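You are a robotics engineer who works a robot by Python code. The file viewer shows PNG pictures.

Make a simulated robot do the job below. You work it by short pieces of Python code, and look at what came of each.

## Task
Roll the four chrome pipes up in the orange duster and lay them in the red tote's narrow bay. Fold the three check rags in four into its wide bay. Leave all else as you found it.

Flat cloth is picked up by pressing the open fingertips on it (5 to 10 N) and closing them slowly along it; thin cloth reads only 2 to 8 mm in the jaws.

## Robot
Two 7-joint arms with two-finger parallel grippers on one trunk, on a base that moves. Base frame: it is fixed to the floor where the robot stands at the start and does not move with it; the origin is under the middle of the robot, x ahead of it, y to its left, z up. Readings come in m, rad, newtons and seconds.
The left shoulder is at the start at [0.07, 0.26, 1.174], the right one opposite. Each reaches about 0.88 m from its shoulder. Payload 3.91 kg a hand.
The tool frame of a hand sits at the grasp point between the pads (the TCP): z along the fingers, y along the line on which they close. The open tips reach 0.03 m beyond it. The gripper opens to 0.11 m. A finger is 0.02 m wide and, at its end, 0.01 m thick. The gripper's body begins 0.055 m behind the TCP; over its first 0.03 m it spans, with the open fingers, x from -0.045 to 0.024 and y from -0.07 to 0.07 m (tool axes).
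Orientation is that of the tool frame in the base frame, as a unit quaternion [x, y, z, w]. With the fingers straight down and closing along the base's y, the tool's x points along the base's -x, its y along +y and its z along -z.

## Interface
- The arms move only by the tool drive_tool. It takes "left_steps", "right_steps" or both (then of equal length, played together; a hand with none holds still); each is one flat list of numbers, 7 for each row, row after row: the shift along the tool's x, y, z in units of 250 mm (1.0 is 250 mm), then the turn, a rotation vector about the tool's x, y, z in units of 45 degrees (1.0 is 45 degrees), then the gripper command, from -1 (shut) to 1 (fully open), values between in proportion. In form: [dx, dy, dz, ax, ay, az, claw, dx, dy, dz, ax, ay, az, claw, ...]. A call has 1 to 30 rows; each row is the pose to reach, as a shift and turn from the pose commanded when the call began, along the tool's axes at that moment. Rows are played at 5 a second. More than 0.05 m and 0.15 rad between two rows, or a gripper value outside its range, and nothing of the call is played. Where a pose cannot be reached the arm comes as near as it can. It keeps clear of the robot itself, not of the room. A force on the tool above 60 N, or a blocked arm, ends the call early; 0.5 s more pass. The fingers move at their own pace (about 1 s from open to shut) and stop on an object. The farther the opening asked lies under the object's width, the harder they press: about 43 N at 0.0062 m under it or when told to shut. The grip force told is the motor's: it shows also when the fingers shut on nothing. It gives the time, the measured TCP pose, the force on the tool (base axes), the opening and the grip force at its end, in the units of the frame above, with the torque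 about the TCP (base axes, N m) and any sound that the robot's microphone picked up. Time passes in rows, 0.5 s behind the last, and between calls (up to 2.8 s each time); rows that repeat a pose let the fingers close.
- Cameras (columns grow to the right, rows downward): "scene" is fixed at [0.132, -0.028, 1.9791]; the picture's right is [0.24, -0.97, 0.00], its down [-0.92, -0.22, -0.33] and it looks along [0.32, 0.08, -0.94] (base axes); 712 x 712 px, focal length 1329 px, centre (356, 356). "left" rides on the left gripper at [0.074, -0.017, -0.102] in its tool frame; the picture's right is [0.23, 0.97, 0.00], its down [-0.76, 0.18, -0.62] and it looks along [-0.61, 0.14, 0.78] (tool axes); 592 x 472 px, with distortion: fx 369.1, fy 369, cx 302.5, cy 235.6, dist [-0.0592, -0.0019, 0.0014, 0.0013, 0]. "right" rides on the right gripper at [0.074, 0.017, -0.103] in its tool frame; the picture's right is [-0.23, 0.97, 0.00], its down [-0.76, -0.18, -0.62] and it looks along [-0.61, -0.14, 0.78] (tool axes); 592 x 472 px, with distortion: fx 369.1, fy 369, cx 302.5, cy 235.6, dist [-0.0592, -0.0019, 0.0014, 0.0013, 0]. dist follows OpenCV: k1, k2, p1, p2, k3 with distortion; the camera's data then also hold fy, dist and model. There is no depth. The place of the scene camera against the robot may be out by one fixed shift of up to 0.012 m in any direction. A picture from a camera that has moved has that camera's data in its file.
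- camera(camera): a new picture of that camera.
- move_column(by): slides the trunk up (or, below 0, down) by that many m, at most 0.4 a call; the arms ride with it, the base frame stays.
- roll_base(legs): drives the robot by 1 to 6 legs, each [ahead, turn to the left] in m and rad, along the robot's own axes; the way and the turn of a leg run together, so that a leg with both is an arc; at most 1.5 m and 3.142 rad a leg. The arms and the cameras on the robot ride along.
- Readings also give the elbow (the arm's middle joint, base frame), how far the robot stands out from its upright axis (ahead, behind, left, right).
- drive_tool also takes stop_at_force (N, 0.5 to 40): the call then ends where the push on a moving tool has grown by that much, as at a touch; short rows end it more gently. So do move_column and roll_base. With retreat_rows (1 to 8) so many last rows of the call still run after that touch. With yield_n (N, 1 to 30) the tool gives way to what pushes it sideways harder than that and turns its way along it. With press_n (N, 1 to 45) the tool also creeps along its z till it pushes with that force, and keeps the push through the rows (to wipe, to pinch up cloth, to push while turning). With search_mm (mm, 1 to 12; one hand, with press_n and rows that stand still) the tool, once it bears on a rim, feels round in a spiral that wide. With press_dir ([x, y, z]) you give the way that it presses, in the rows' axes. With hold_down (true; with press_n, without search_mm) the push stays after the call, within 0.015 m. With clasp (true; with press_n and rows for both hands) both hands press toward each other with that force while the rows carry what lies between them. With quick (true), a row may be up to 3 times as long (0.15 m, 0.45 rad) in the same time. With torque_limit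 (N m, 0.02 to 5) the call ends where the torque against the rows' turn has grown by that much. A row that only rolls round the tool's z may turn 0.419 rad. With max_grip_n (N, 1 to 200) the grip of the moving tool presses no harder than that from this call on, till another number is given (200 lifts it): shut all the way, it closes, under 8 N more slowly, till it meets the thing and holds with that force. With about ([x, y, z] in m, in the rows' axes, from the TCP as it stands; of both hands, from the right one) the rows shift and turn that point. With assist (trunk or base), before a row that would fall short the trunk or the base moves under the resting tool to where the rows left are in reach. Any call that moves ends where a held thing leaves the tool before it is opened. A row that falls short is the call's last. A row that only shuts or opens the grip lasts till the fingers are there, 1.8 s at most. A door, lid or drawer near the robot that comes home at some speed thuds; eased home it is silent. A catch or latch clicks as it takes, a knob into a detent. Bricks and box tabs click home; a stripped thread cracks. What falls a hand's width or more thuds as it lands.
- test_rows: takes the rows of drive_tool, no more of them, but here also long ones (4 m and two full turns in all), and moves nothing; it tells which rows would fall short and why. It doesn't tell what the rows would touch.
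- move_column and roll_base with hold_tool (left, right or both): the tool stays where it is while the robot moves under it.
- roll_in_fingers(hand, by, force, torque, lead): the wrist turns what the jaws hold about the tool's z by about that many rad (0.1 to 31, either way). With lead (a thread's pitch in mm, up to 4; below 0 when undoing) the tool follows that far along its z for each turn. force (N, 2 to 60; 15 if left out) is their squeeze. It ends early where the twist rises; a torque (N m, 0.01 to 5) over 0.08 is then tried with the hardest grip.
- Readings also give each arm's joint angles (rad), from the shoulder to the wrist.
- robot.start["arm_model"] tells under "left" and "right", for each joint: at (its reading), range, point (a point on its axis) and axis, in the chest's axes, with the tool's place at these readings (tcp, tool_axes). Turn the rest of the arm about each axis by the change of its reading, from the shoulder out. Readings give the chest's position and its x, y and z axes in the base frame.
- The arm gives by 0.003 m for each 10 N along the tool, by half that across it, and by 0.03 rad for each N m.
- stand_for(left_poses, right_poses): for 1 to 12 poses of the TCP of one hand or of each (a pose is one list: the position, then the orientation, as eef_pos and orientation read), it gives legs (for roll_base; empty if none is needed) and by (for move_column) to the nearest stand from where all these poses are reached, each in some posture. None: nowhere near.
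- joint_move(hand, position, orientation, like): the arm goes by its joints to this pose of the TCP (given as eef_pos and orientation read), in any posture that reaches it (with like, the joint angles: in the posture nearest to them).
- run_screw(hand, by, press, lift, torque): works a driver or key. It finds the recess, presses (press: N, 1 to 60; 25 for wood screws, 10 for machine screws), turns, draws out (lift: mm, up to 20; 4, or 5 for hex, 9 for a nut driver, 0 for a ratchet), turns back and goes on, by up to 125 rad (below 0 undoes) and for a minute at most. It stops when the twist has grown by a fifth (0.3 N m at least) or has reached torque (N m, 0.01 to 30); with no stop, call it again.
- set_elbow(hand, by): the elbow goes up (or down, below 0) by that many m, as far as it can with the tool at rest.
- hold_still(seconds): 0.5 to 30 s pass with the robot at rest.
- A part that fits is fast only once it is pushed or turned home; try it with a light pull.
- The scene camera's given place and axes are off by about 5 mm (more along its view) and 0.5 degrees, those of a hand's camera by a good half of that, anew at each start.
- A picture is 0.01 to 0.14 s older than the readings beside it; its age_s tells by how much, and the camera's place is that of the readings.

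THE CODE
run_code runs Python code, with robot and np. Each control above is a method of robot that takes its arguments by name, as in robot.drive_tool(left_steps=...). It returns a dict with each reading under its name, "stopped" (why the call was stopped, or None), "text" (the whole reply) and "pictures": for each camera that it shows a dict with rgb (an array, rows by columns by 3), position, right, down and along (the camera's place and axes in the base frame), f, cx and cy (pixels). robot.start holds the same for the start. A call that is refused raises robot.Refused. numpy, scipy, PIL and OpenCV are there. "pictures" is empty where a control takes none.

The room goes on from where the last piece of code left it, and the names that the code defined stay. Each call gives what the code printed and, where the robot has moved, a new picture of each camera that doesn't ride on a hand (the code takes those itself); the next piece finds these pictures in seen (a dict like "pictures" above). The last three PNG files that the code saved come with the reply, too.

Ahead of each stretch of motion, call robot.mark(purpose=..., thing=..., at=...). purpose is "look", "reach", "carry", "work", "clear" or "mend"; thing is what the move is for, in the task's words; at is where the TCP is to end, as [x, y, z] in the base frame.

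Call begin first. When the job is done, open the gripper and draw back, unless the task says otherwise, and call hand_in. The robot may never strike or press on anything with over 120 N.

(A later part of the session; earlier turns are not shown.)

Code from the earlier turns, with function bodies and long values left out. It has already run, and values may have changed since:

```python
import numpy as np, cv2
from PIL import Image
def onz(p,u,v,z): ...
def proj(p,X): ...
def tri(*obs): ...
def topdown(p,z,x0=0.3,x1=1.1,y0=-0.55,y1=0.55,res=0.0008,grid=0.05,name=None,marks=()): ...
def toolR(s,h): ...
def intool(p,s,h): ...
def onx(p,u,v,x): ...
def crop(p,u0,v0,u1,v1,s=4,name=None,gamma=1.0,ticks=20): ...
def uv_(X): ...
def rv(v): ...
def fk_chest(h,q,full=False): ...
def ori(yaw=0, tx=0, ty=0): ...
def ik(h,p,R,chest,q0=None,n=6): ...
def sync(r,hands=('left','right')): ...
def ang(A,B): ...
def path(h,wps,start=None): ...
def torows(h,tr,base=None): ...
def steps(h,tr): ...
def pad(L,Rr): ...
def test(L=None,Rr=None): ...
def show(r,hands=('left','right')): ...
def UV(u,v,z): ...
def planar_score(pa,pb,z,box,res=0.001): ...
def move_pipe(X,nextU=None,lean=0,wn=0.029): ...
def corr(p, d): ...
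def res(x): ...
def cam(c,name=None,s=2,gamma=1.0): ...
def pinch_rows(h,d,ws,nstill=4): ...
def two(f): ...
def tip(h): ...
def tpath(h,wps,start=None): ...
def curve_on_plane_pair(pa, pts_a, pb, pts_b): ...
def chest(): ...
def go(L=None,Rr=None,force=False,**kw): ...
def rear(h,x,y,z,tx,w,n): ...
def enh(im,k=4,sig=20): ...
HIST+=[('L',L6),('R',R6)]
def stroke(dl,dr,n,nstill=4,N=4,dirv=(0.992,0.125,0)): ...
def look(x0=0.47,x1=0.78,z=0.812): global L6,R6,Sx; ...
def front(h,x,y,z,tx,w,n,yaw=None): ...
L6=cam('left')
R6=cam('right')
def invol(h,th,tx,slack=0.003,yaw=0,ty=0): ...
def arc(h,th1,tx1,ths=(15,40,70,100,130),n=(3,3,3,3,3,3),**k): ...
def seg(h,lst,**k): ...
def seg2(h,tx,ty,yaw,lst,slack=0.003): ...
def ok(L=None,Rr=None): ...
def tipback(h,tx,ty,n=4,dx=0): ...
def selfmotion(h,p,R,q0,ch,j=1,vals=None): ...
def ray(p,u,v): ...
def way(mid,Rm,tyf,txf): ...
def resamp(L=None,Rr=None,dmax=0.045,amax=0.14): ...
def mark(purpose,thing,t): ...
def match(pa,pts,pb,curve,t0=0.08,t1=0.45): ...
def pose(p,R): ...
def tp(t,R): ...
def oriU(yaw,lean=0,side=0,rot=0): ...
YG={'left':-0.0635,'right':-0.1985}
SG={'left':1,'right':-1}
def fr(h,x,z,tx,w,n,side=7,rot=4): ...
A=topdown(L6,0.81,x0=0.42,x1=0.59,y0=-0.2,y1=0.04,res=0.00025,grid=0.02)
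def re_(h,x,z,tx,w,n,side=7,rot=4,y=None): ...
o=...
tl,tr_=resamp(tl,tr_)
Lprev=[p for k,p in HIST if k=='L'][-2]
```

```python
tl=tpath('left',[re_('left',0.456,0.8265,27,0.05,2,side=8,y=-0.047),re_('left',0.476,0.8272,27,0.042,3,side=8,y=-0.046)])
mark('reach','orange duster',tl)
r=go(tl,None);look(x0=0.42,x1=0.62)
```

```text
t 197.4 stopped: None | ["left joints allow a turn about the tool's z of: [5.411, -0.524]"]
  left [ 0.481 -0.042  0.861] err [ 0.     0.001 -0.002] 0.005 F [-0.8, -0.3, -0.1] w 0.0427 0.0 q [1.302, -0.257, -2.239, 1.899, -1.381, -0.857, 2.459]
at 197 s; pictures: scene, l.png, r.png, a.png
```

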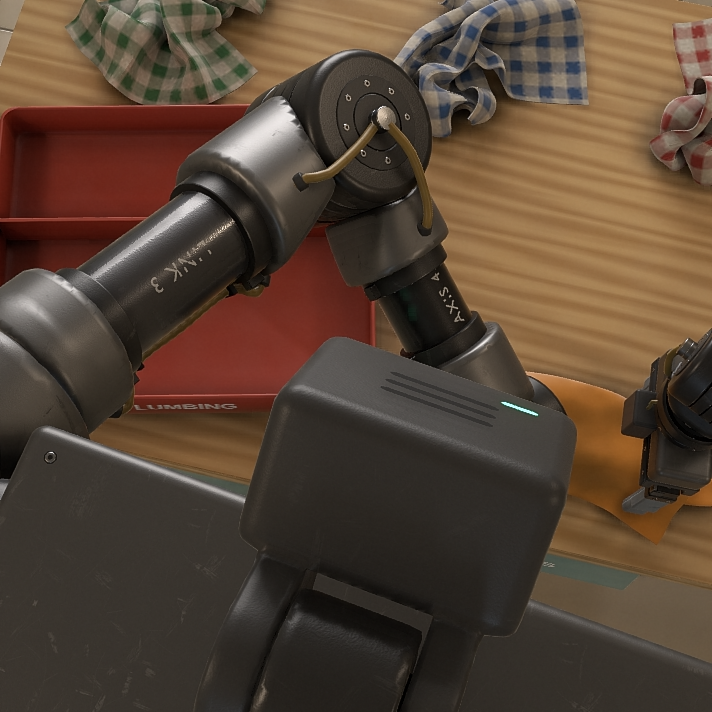

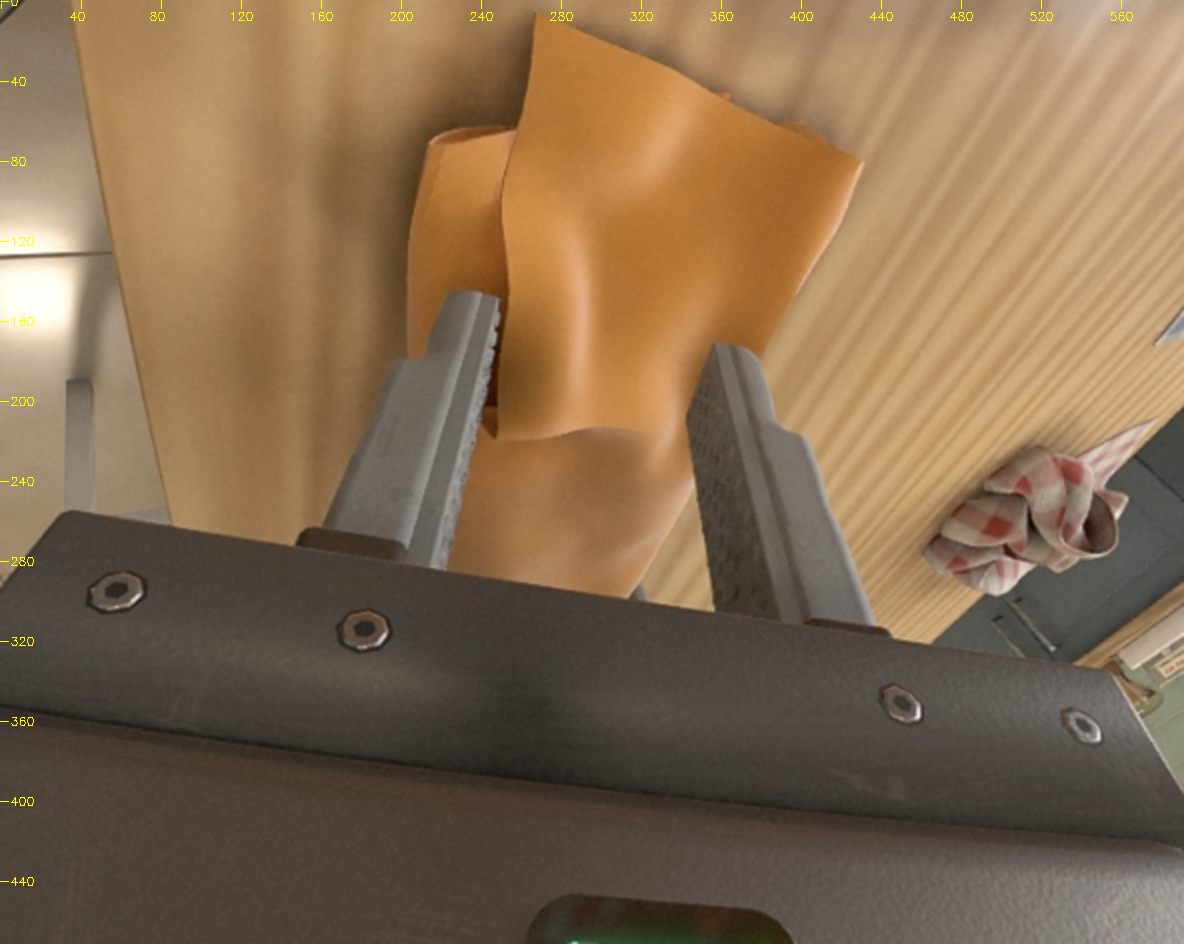

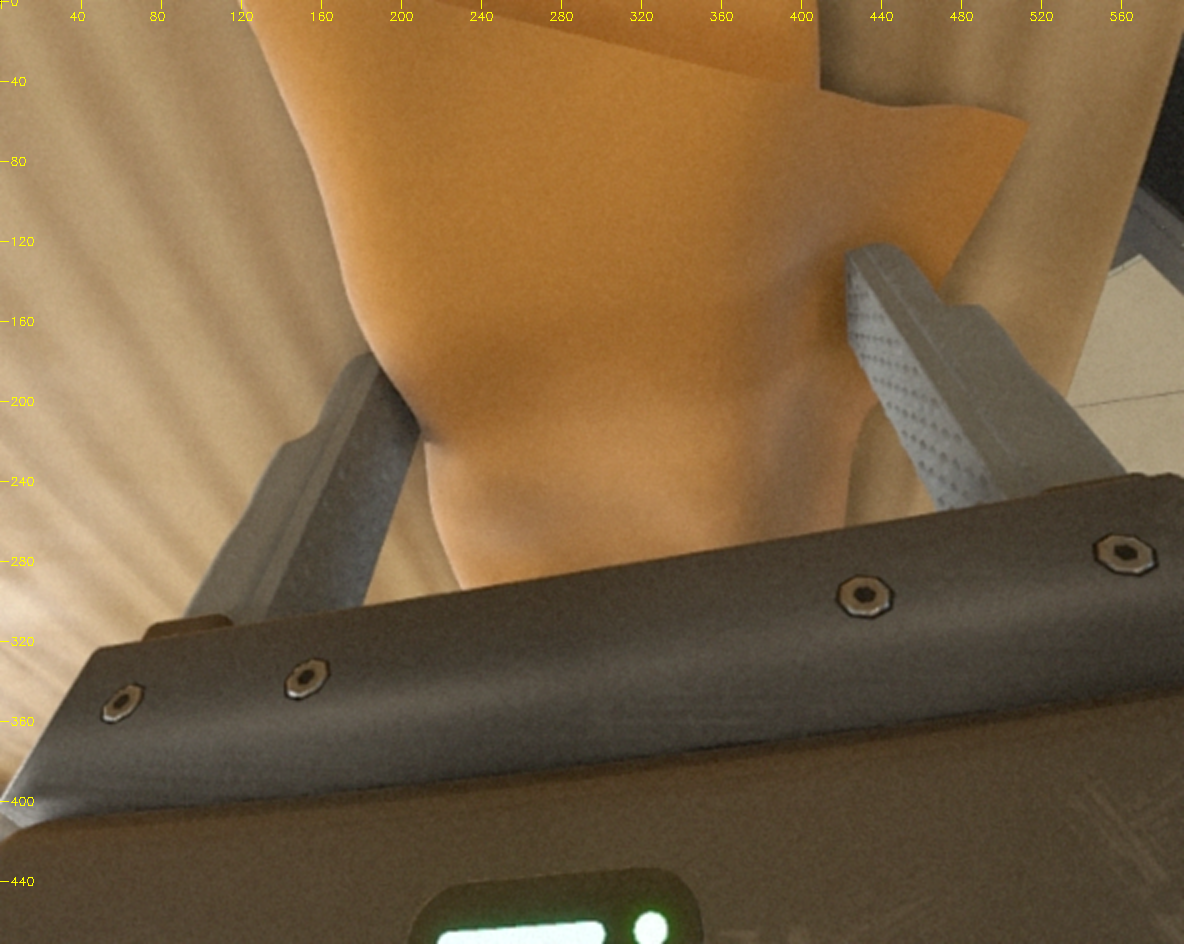

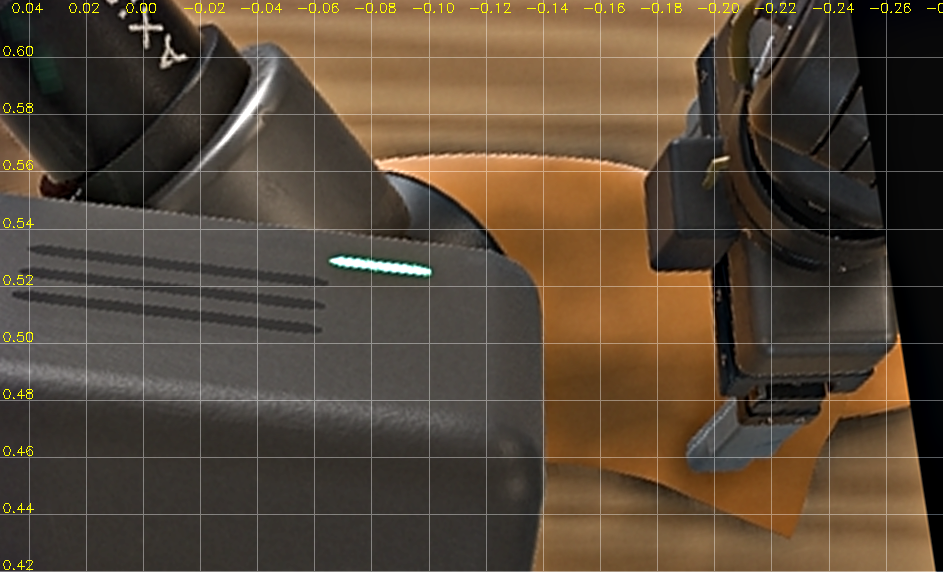

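```python
tl=tpath('left',[re_('left',0.477,0.8268,20,0.0,4,side=8,y=-0.046),re_('left',0.477,0.8268,20,0.0,1,side=8,y=-0.046)])
mark('work','orange duster',tl)
r=go(tl,None,max_grip_n=25)
if r['left_width']>0.0008:
    tl=tpath('left',[re_('left',0.462,0.826,18,0.0,2,side=8,y=-0.049),re_('left',0.448,0.817,14,0.0,3,side=8,y=-0.054)])
    mark('work','orange duster',tl);r=go(tl,None)
look(x0=0.42,x1=0.62)
```

```text
t 198.8 stopped: None | ["left joints allow a turn about the tool's z of: [5.411, -0.698]"]
  left [ 0.467 -0.042  0.853] err [ 0.     0.001 -0.002] 0.005 F [-0.7, 0.0, 0.1] w 0.0018 13.8 q [1.288, -0.185, -2.19, 1.906, -1.264, -0.801, 2.311]
t 200.3 stopped: None | ["left joints allow a turn about the tool's z of: [5.411, -0.873]"]
  left [ 0.441 -0.049  0.844] err [ 0.001  0.001 -0.002] 0.005 F [0.1, 0.1, 1.1] w 0.0016 26.2 q [1.258, -0.178, -2.169, 1.894, -1.203, -0.738, 2.251]
at 201 s; pictures: scene, l.png, r.png, a.png
```

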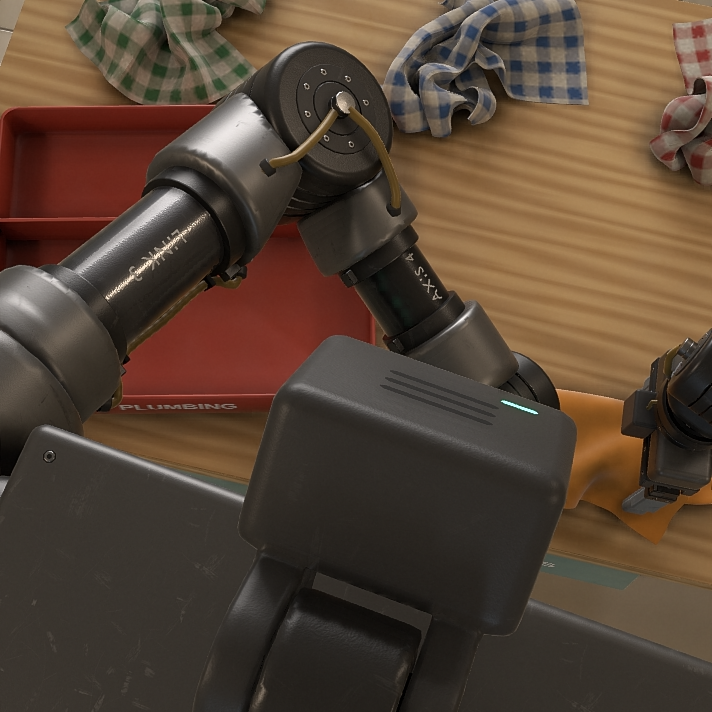

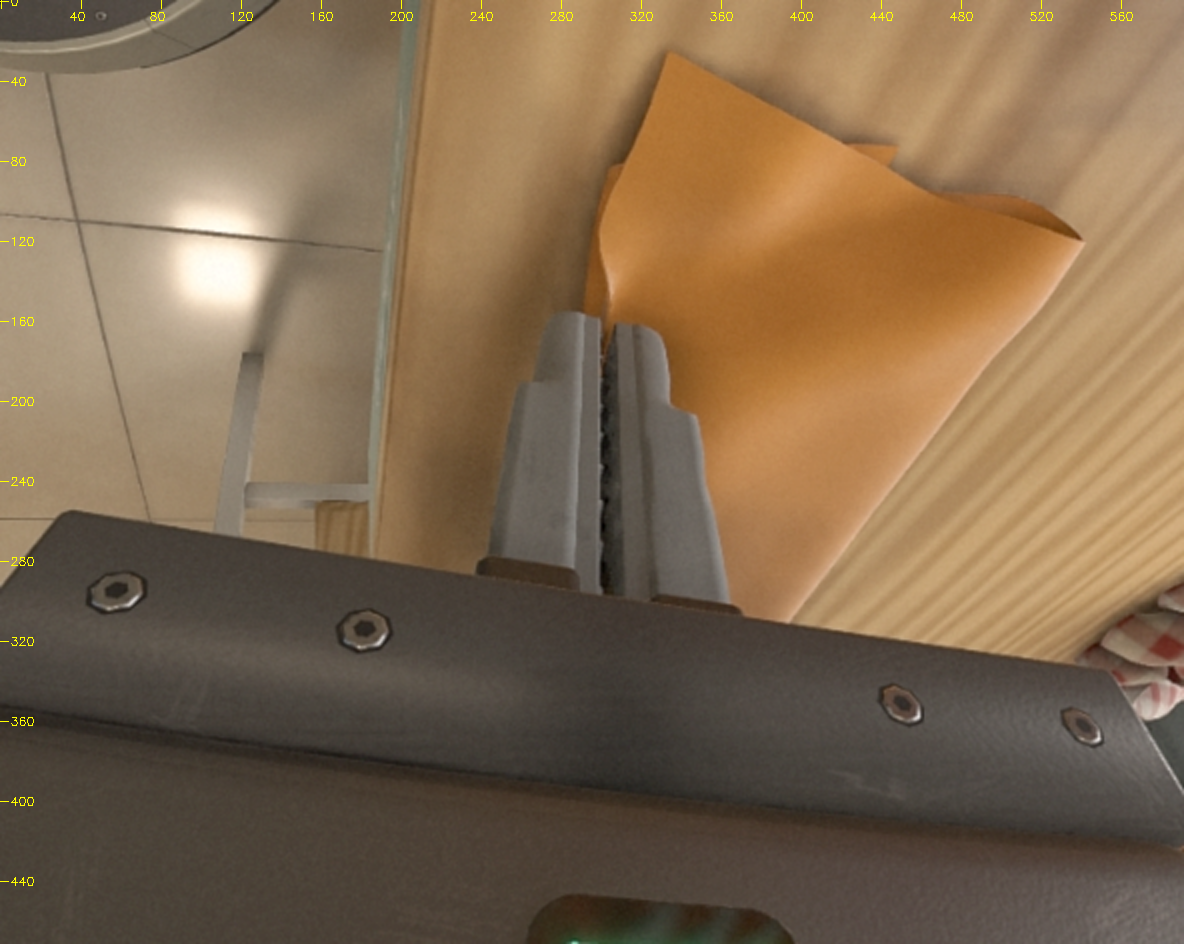

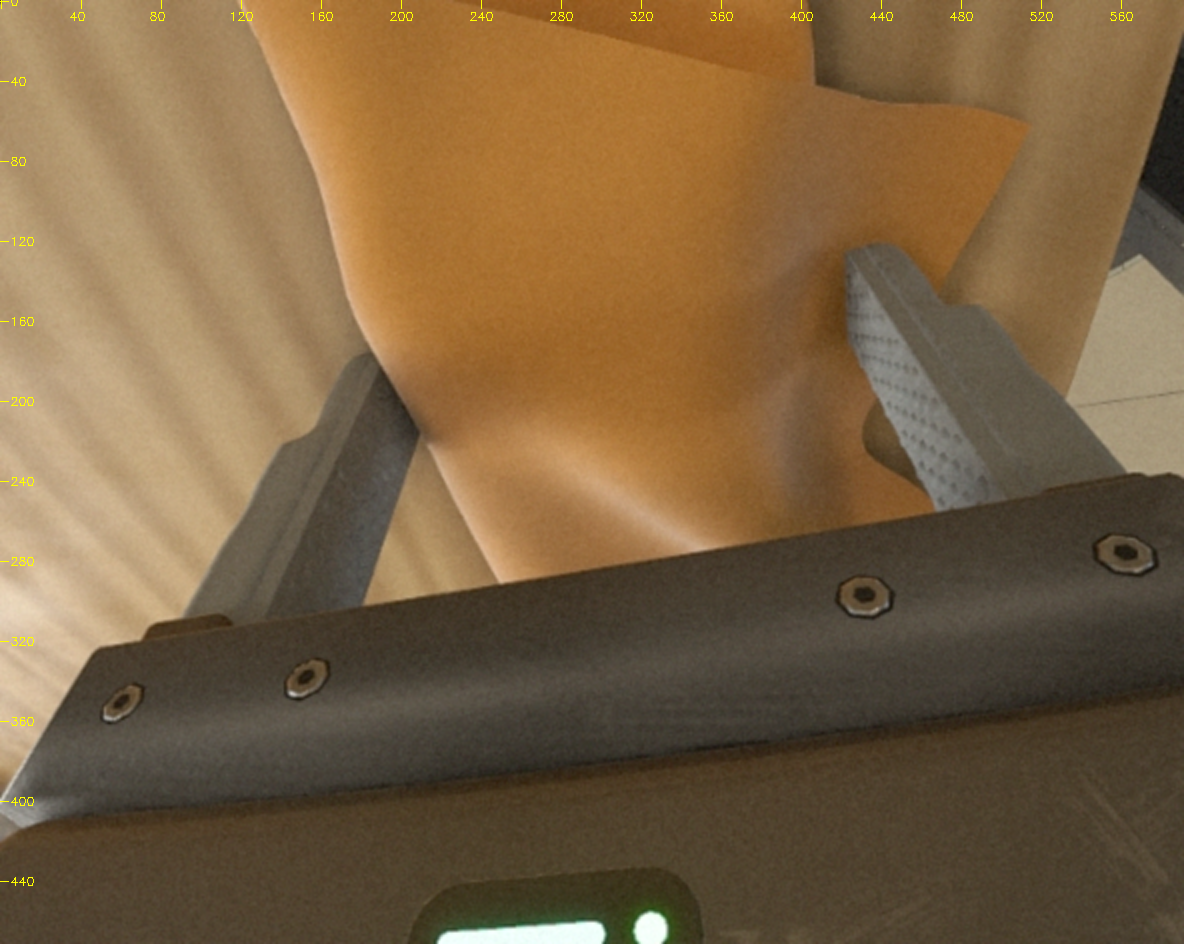

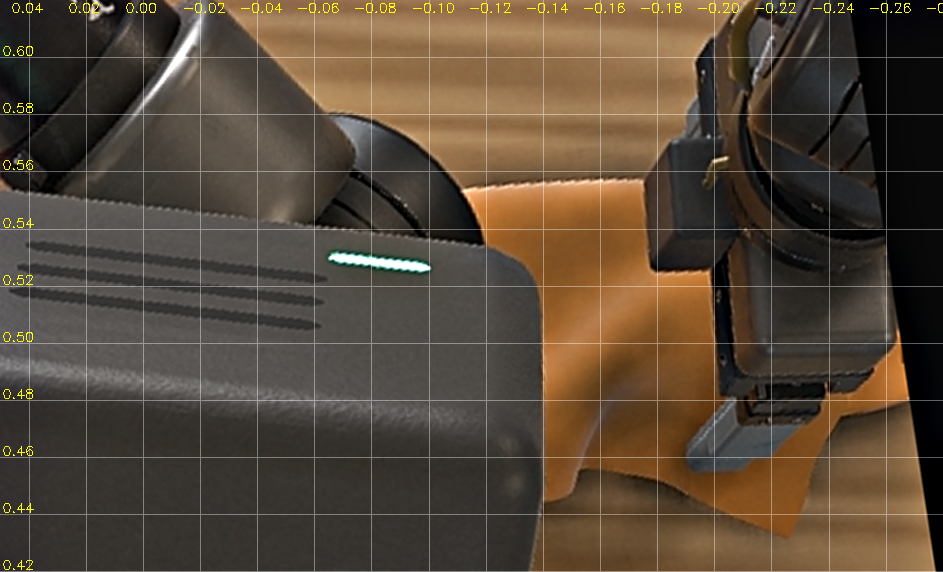

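```python
for u,v in[(540,120),(497,178),(460,228),(395,310)]: print('front',onz(L6,u,v,0.812))
for u,v in[(292,155),(298,110),(305,84)]: print('rear',onz(L6,u,v,0.808))
print('flap corner',onz(L6,447,73,0.802))
for u,v in[(150,65),(175,150),(215,222),(250,290)]: print('front R',onz(R6,u,v,0.812))
for u,v in[(406,20)]: print('rear R',onz(R6,u,v,0.808))
```

```text
front [ 0.55  -0.008  0.812]
front [ 0.552 -0.041  0.812]
front [ 0.554 -0.078  0.812]
front [ 0.558 -0.167  0.812]
rear [ 0.444 -0.045  0.808]
rear [ 0.441 -0.025  0.808]
rear [ 0.44  -0.015  0.808]
flap corner [ 0.498 -0.002  0.802]
front R [ 0.557 -0.252  0.812]
front R [ 0.561 -0.221  0.812]
front R [ 0.558 -0.184  0.812]
front R [ 0.556 -0.133  0.812]
rear R [ 0.478 -0.25   0.808]
at 201 s; pictures: none, as the robot has not moved
```

```python
Y=-0.054
tl=tpath('left',[re_('left',0.457,0.8215,14,0.0,2,side=8,y=Y),re_('left',0.472,0.8265,14,0.0,2,side=8,y=Y),re_('left',0.497,0.8268,14,0.0,3,side=8,y=Y),re_('left',0.498,0.845,18,0.0,2,side=8,y=Y),re_('left',0.485,0.872,24,0.0,3,side=10,y=Y)])
mark('mend','orange duster',tl)
r=go(tl,None);look(x0=0.42,x1=0.62)
```

```text
t 203.4 stopped: None | ["left joints allow a turn about the tool's z of: [5.585, -0.524]"]
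  left [ 0.473 -0.05   0.897] err [ 0.    -0.    -0.002] 0.004 F [-0.7, 0.2, -0.1] w 0.0016 26.4 q [1.401, -0.267, -2.196, 2.011, -1.361, -0.785, 2.52]
at 204 s; pictures: scene, l.png, r.png, a.png
```

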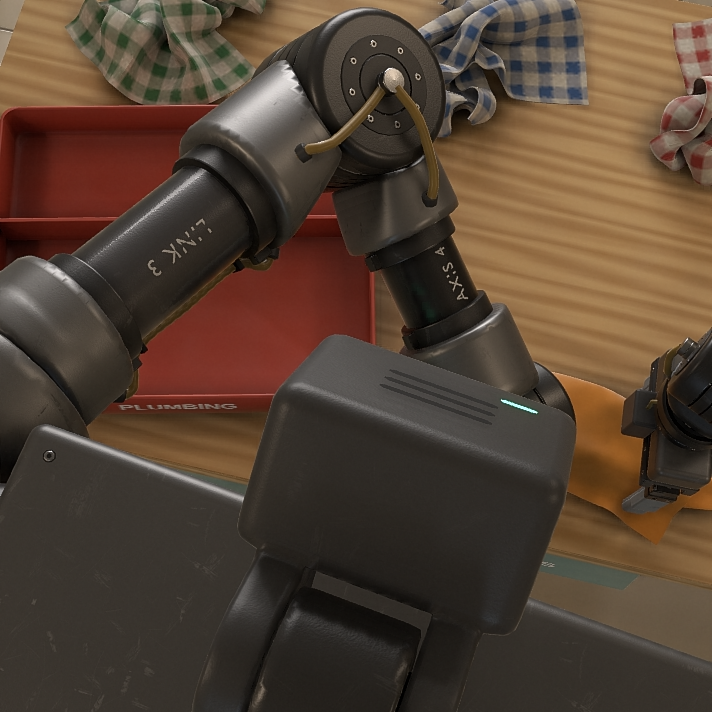

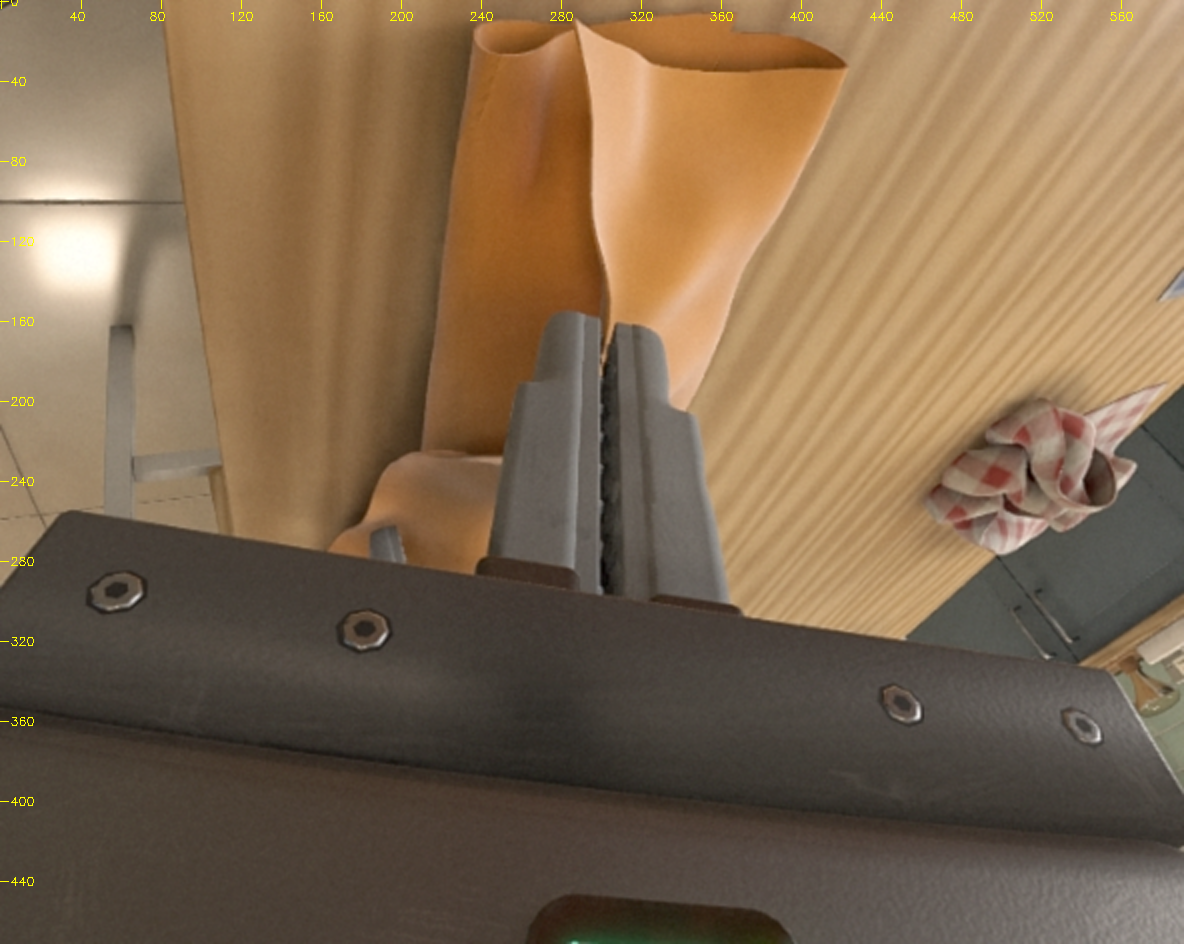

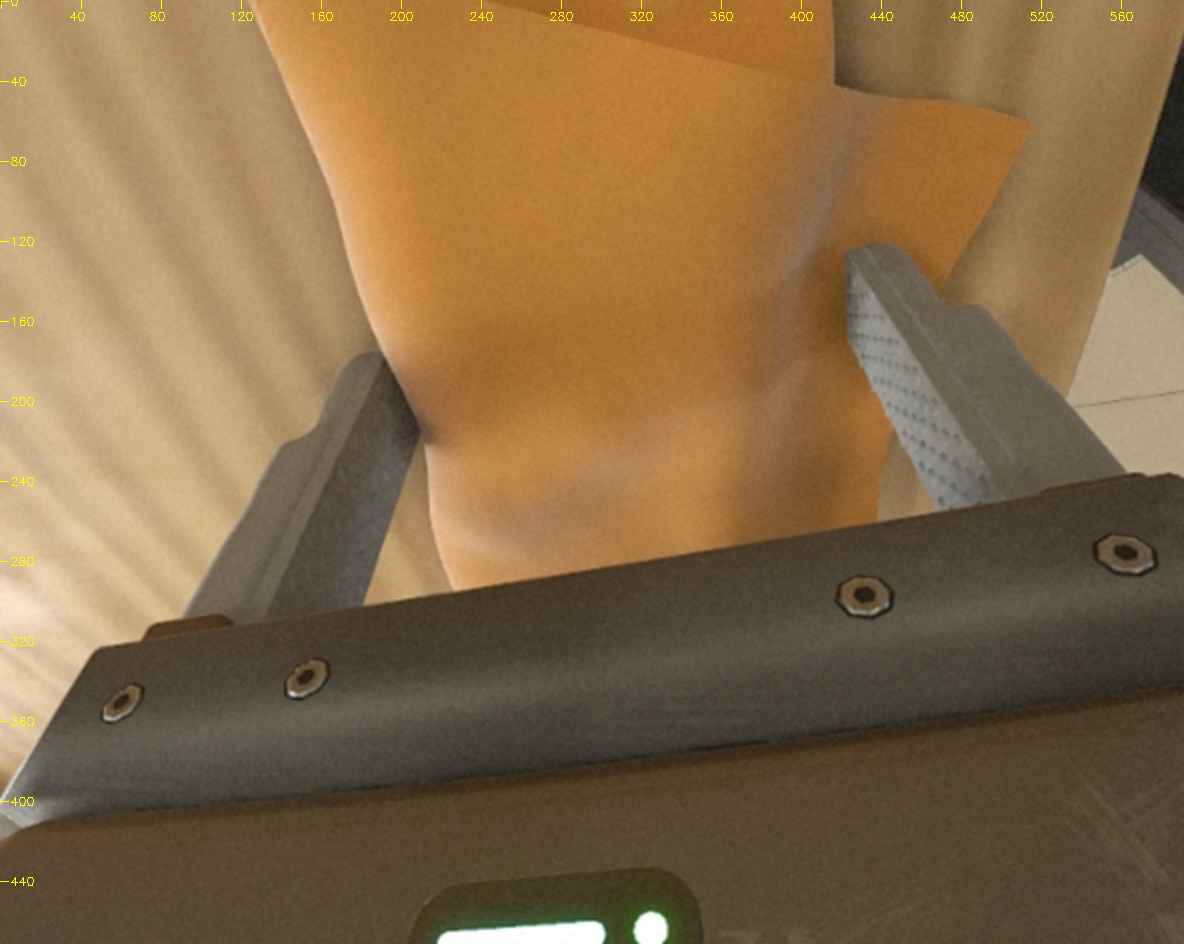

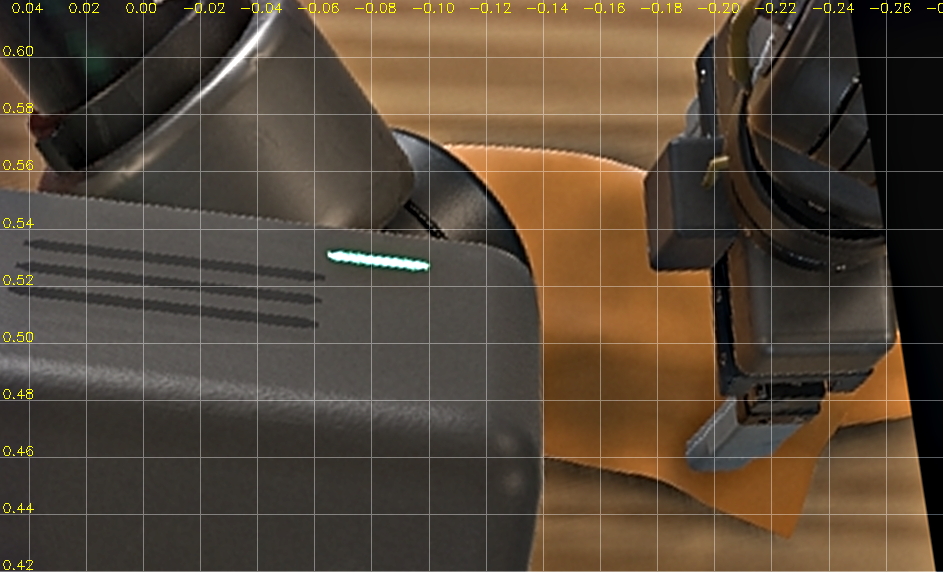

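```python
for u,v in[(422,33),(372,130),(348,200)]: print('front',onz(L6,u,v,0.812))
for u,v in[(236,15),(226,90),(218,160),(211,222)]: print('rear',onz(L6,u,v,0.809))
print('flap corner',onz(L6,365,14,0.802),onz(L6,362,6,0.802))
crop(L6,200,0,440,250,s=4,name='l.png')
```

```text
front [ 0.565 -0.005  0.812]
front [ 0.563 -0.066  0.812]
front [ 0.573 -0.128  0.812]
rear [ 0.467 -0.014  0.809]
rear [ 0.468 -0.048  0.809]
rear [ 0.47  -0.091  0.809]
rear [ 0.472 -0.142  0.809]
flap corner [ 0.534 -0.005  0.802] [ 0.531 -0.002  0.802]
at 204 s; pictures: l.png
```

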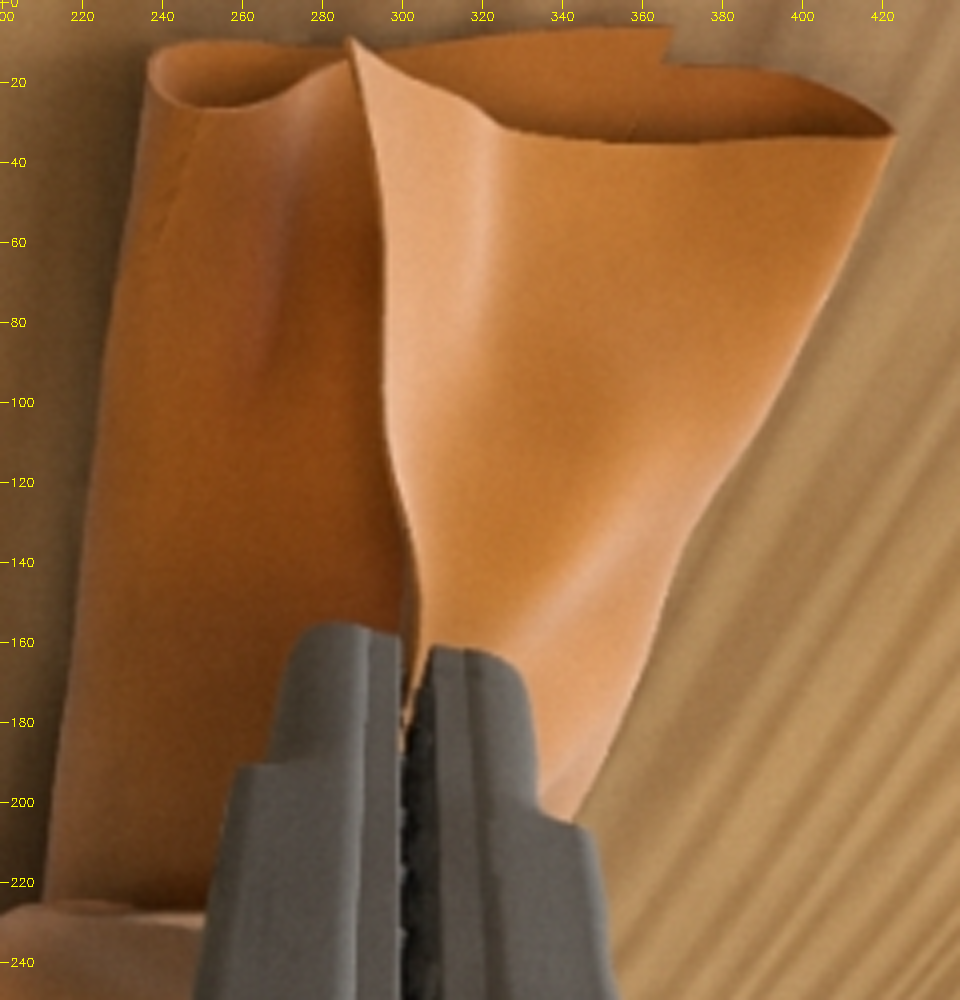

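```python
Y=-0.058
tl=tpath('left',[re_('left',0.460,0.874,22,0.0,2,side=12,y=Y),re_('left',0.441,0.852,18,0.0,2,side=12,y=Y),re_('left',0.434,0.828,16,0.0,2,side=10,y=Y),re_('left',0.435,0.814,16,0.0,2,side=10,y=Y)])
mark('work','orange duster',tl)
r=go(tl,None);look(x0=0.42,x1=0.62)
```

```text
t 205.4 stopped: None | ["left joints allow a turn about the tool's z of: [5.411, -0.698]"]
  left [ 0.427 -0.052  0.841] err [ 0.     0.001 -0.001] 0.009 F [0.1, 0.4, 3.4] w 0.0016 26.2 q [1.253, -0.229, -2.227, 1.927, -1.201, -0.813, 2.339]
at 206 s; pictures: scene, l.png, r.png, a.png
```

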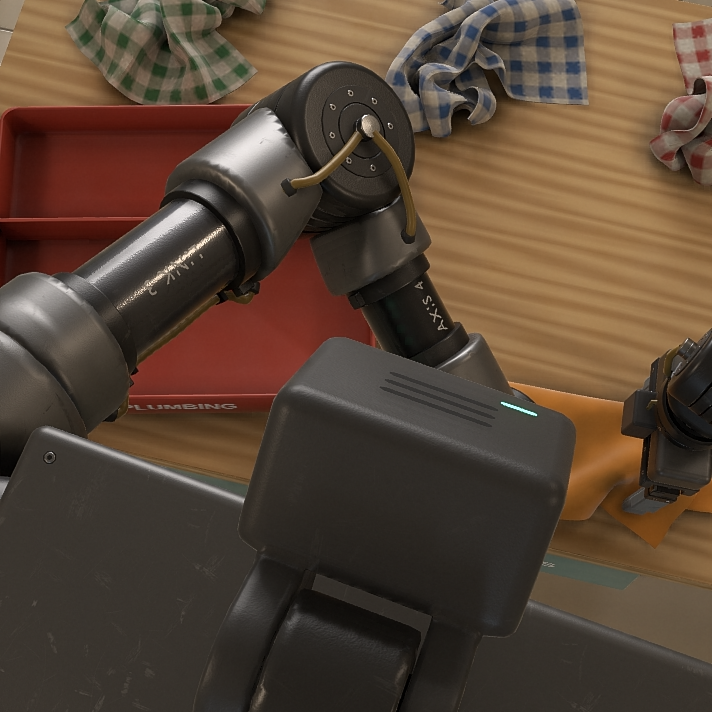

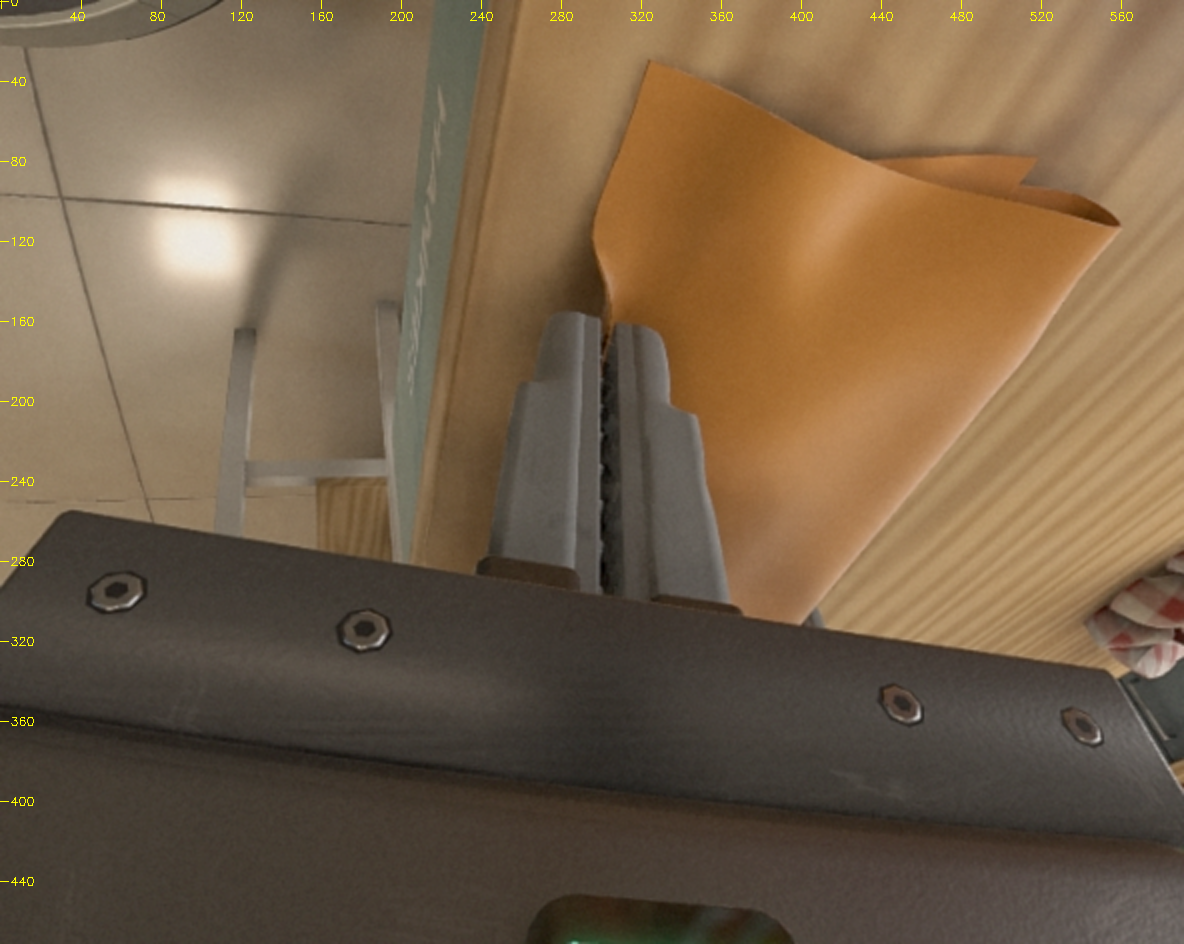

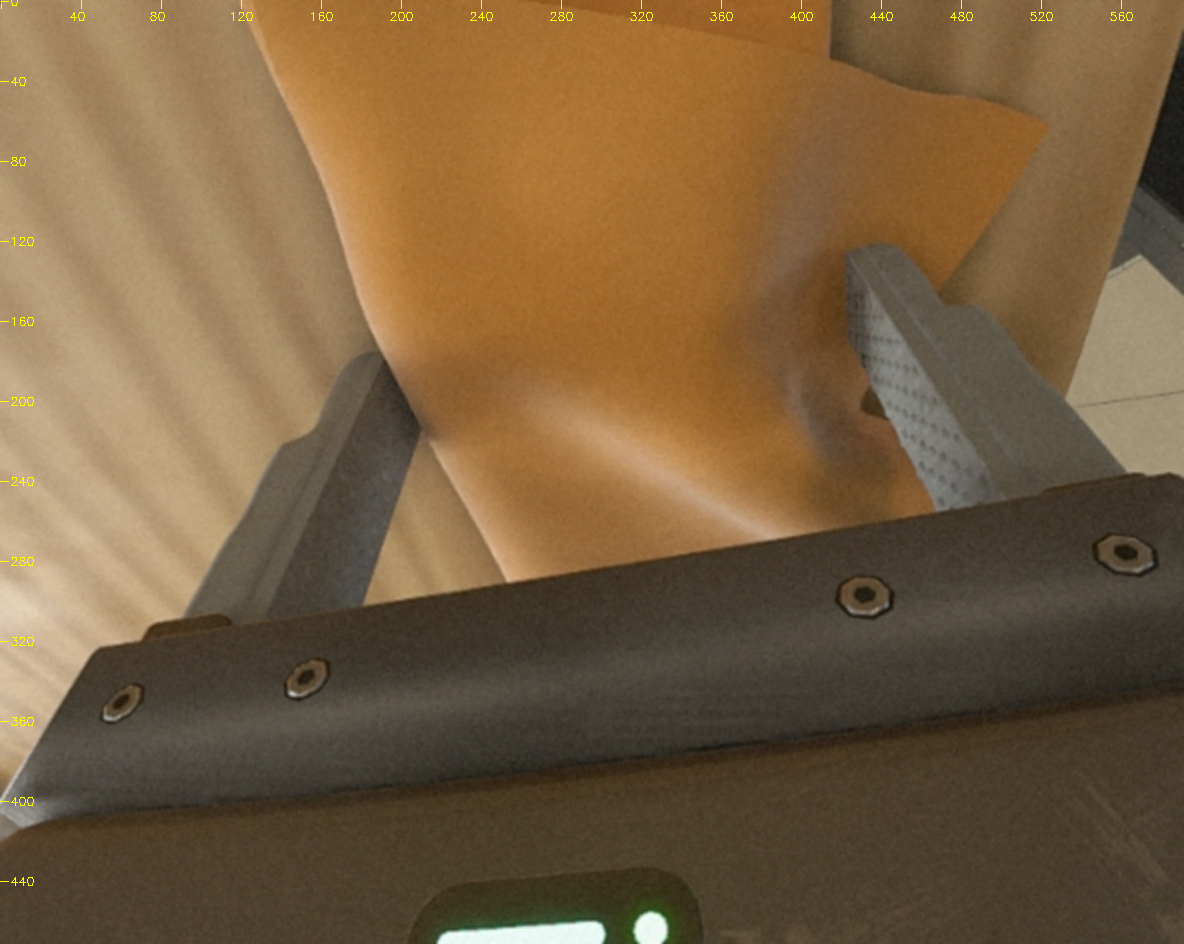

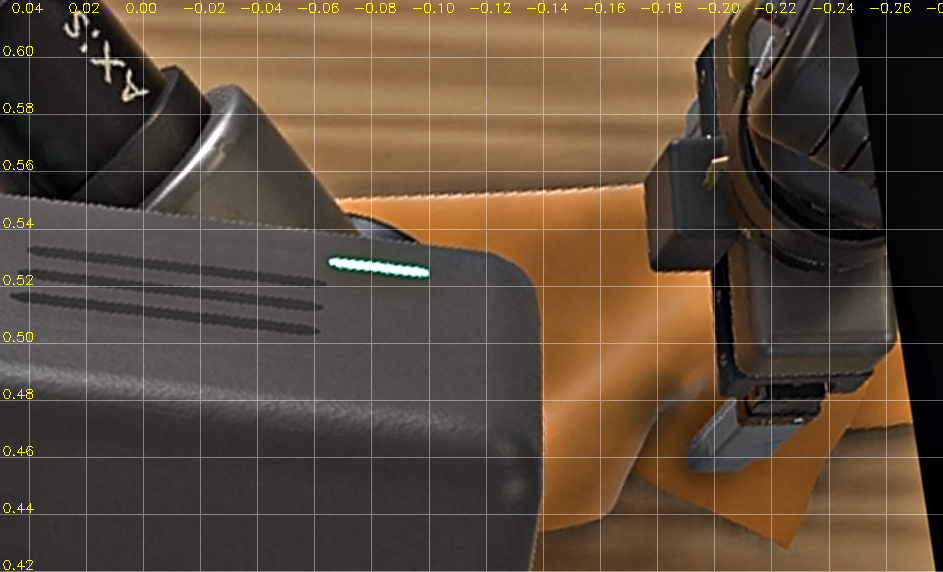

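```python
for u,v in[(558,112),(515,178),(460,240),(405,310)]: print('front',onz(L6,u,v,0.812))
print('flap corner',onz(L6,517,78,0.802))
tl=tpath('left',[re_('left',0.431,0.814,16,0.012,2,side=10,y=Y),re_('left',0.432,0.845,12,0.04,3,side=9,y=-0.06),re_('left',0.455,0.85,2,0.1,4),re_('left',0.459,0.838,0,0.1,2)])
mark('reach','rolled duster with the pipes',tl)
r=go(tl,None);look(x0=0.42,x1=0.62)
```

```text
front [ 0.544 -0.007  0.812]
front [ 0.553 -0.046  0.812]
front [ 0.554 -0.098  0.812]
front [ 0.564 -0.186  0.812]
flap corner [ 0.519 -0.001  0.802]
t 209.0 stopped: None | ["left joints allow a turn about the tool's z of: [5.061, -1.222]"]
  left [ 0.509 -0.059  0.866] err [ 0.     0.001 -0.002] 0.005 F [-0.6, -0.2, -0.1] w 0.1004 0.2 q [1.36, -0.016, -2.042, 1.712, -1.009, -0.312, 1.857]
at 209 s; pictures: scene, l.png, r.png, a.png
```

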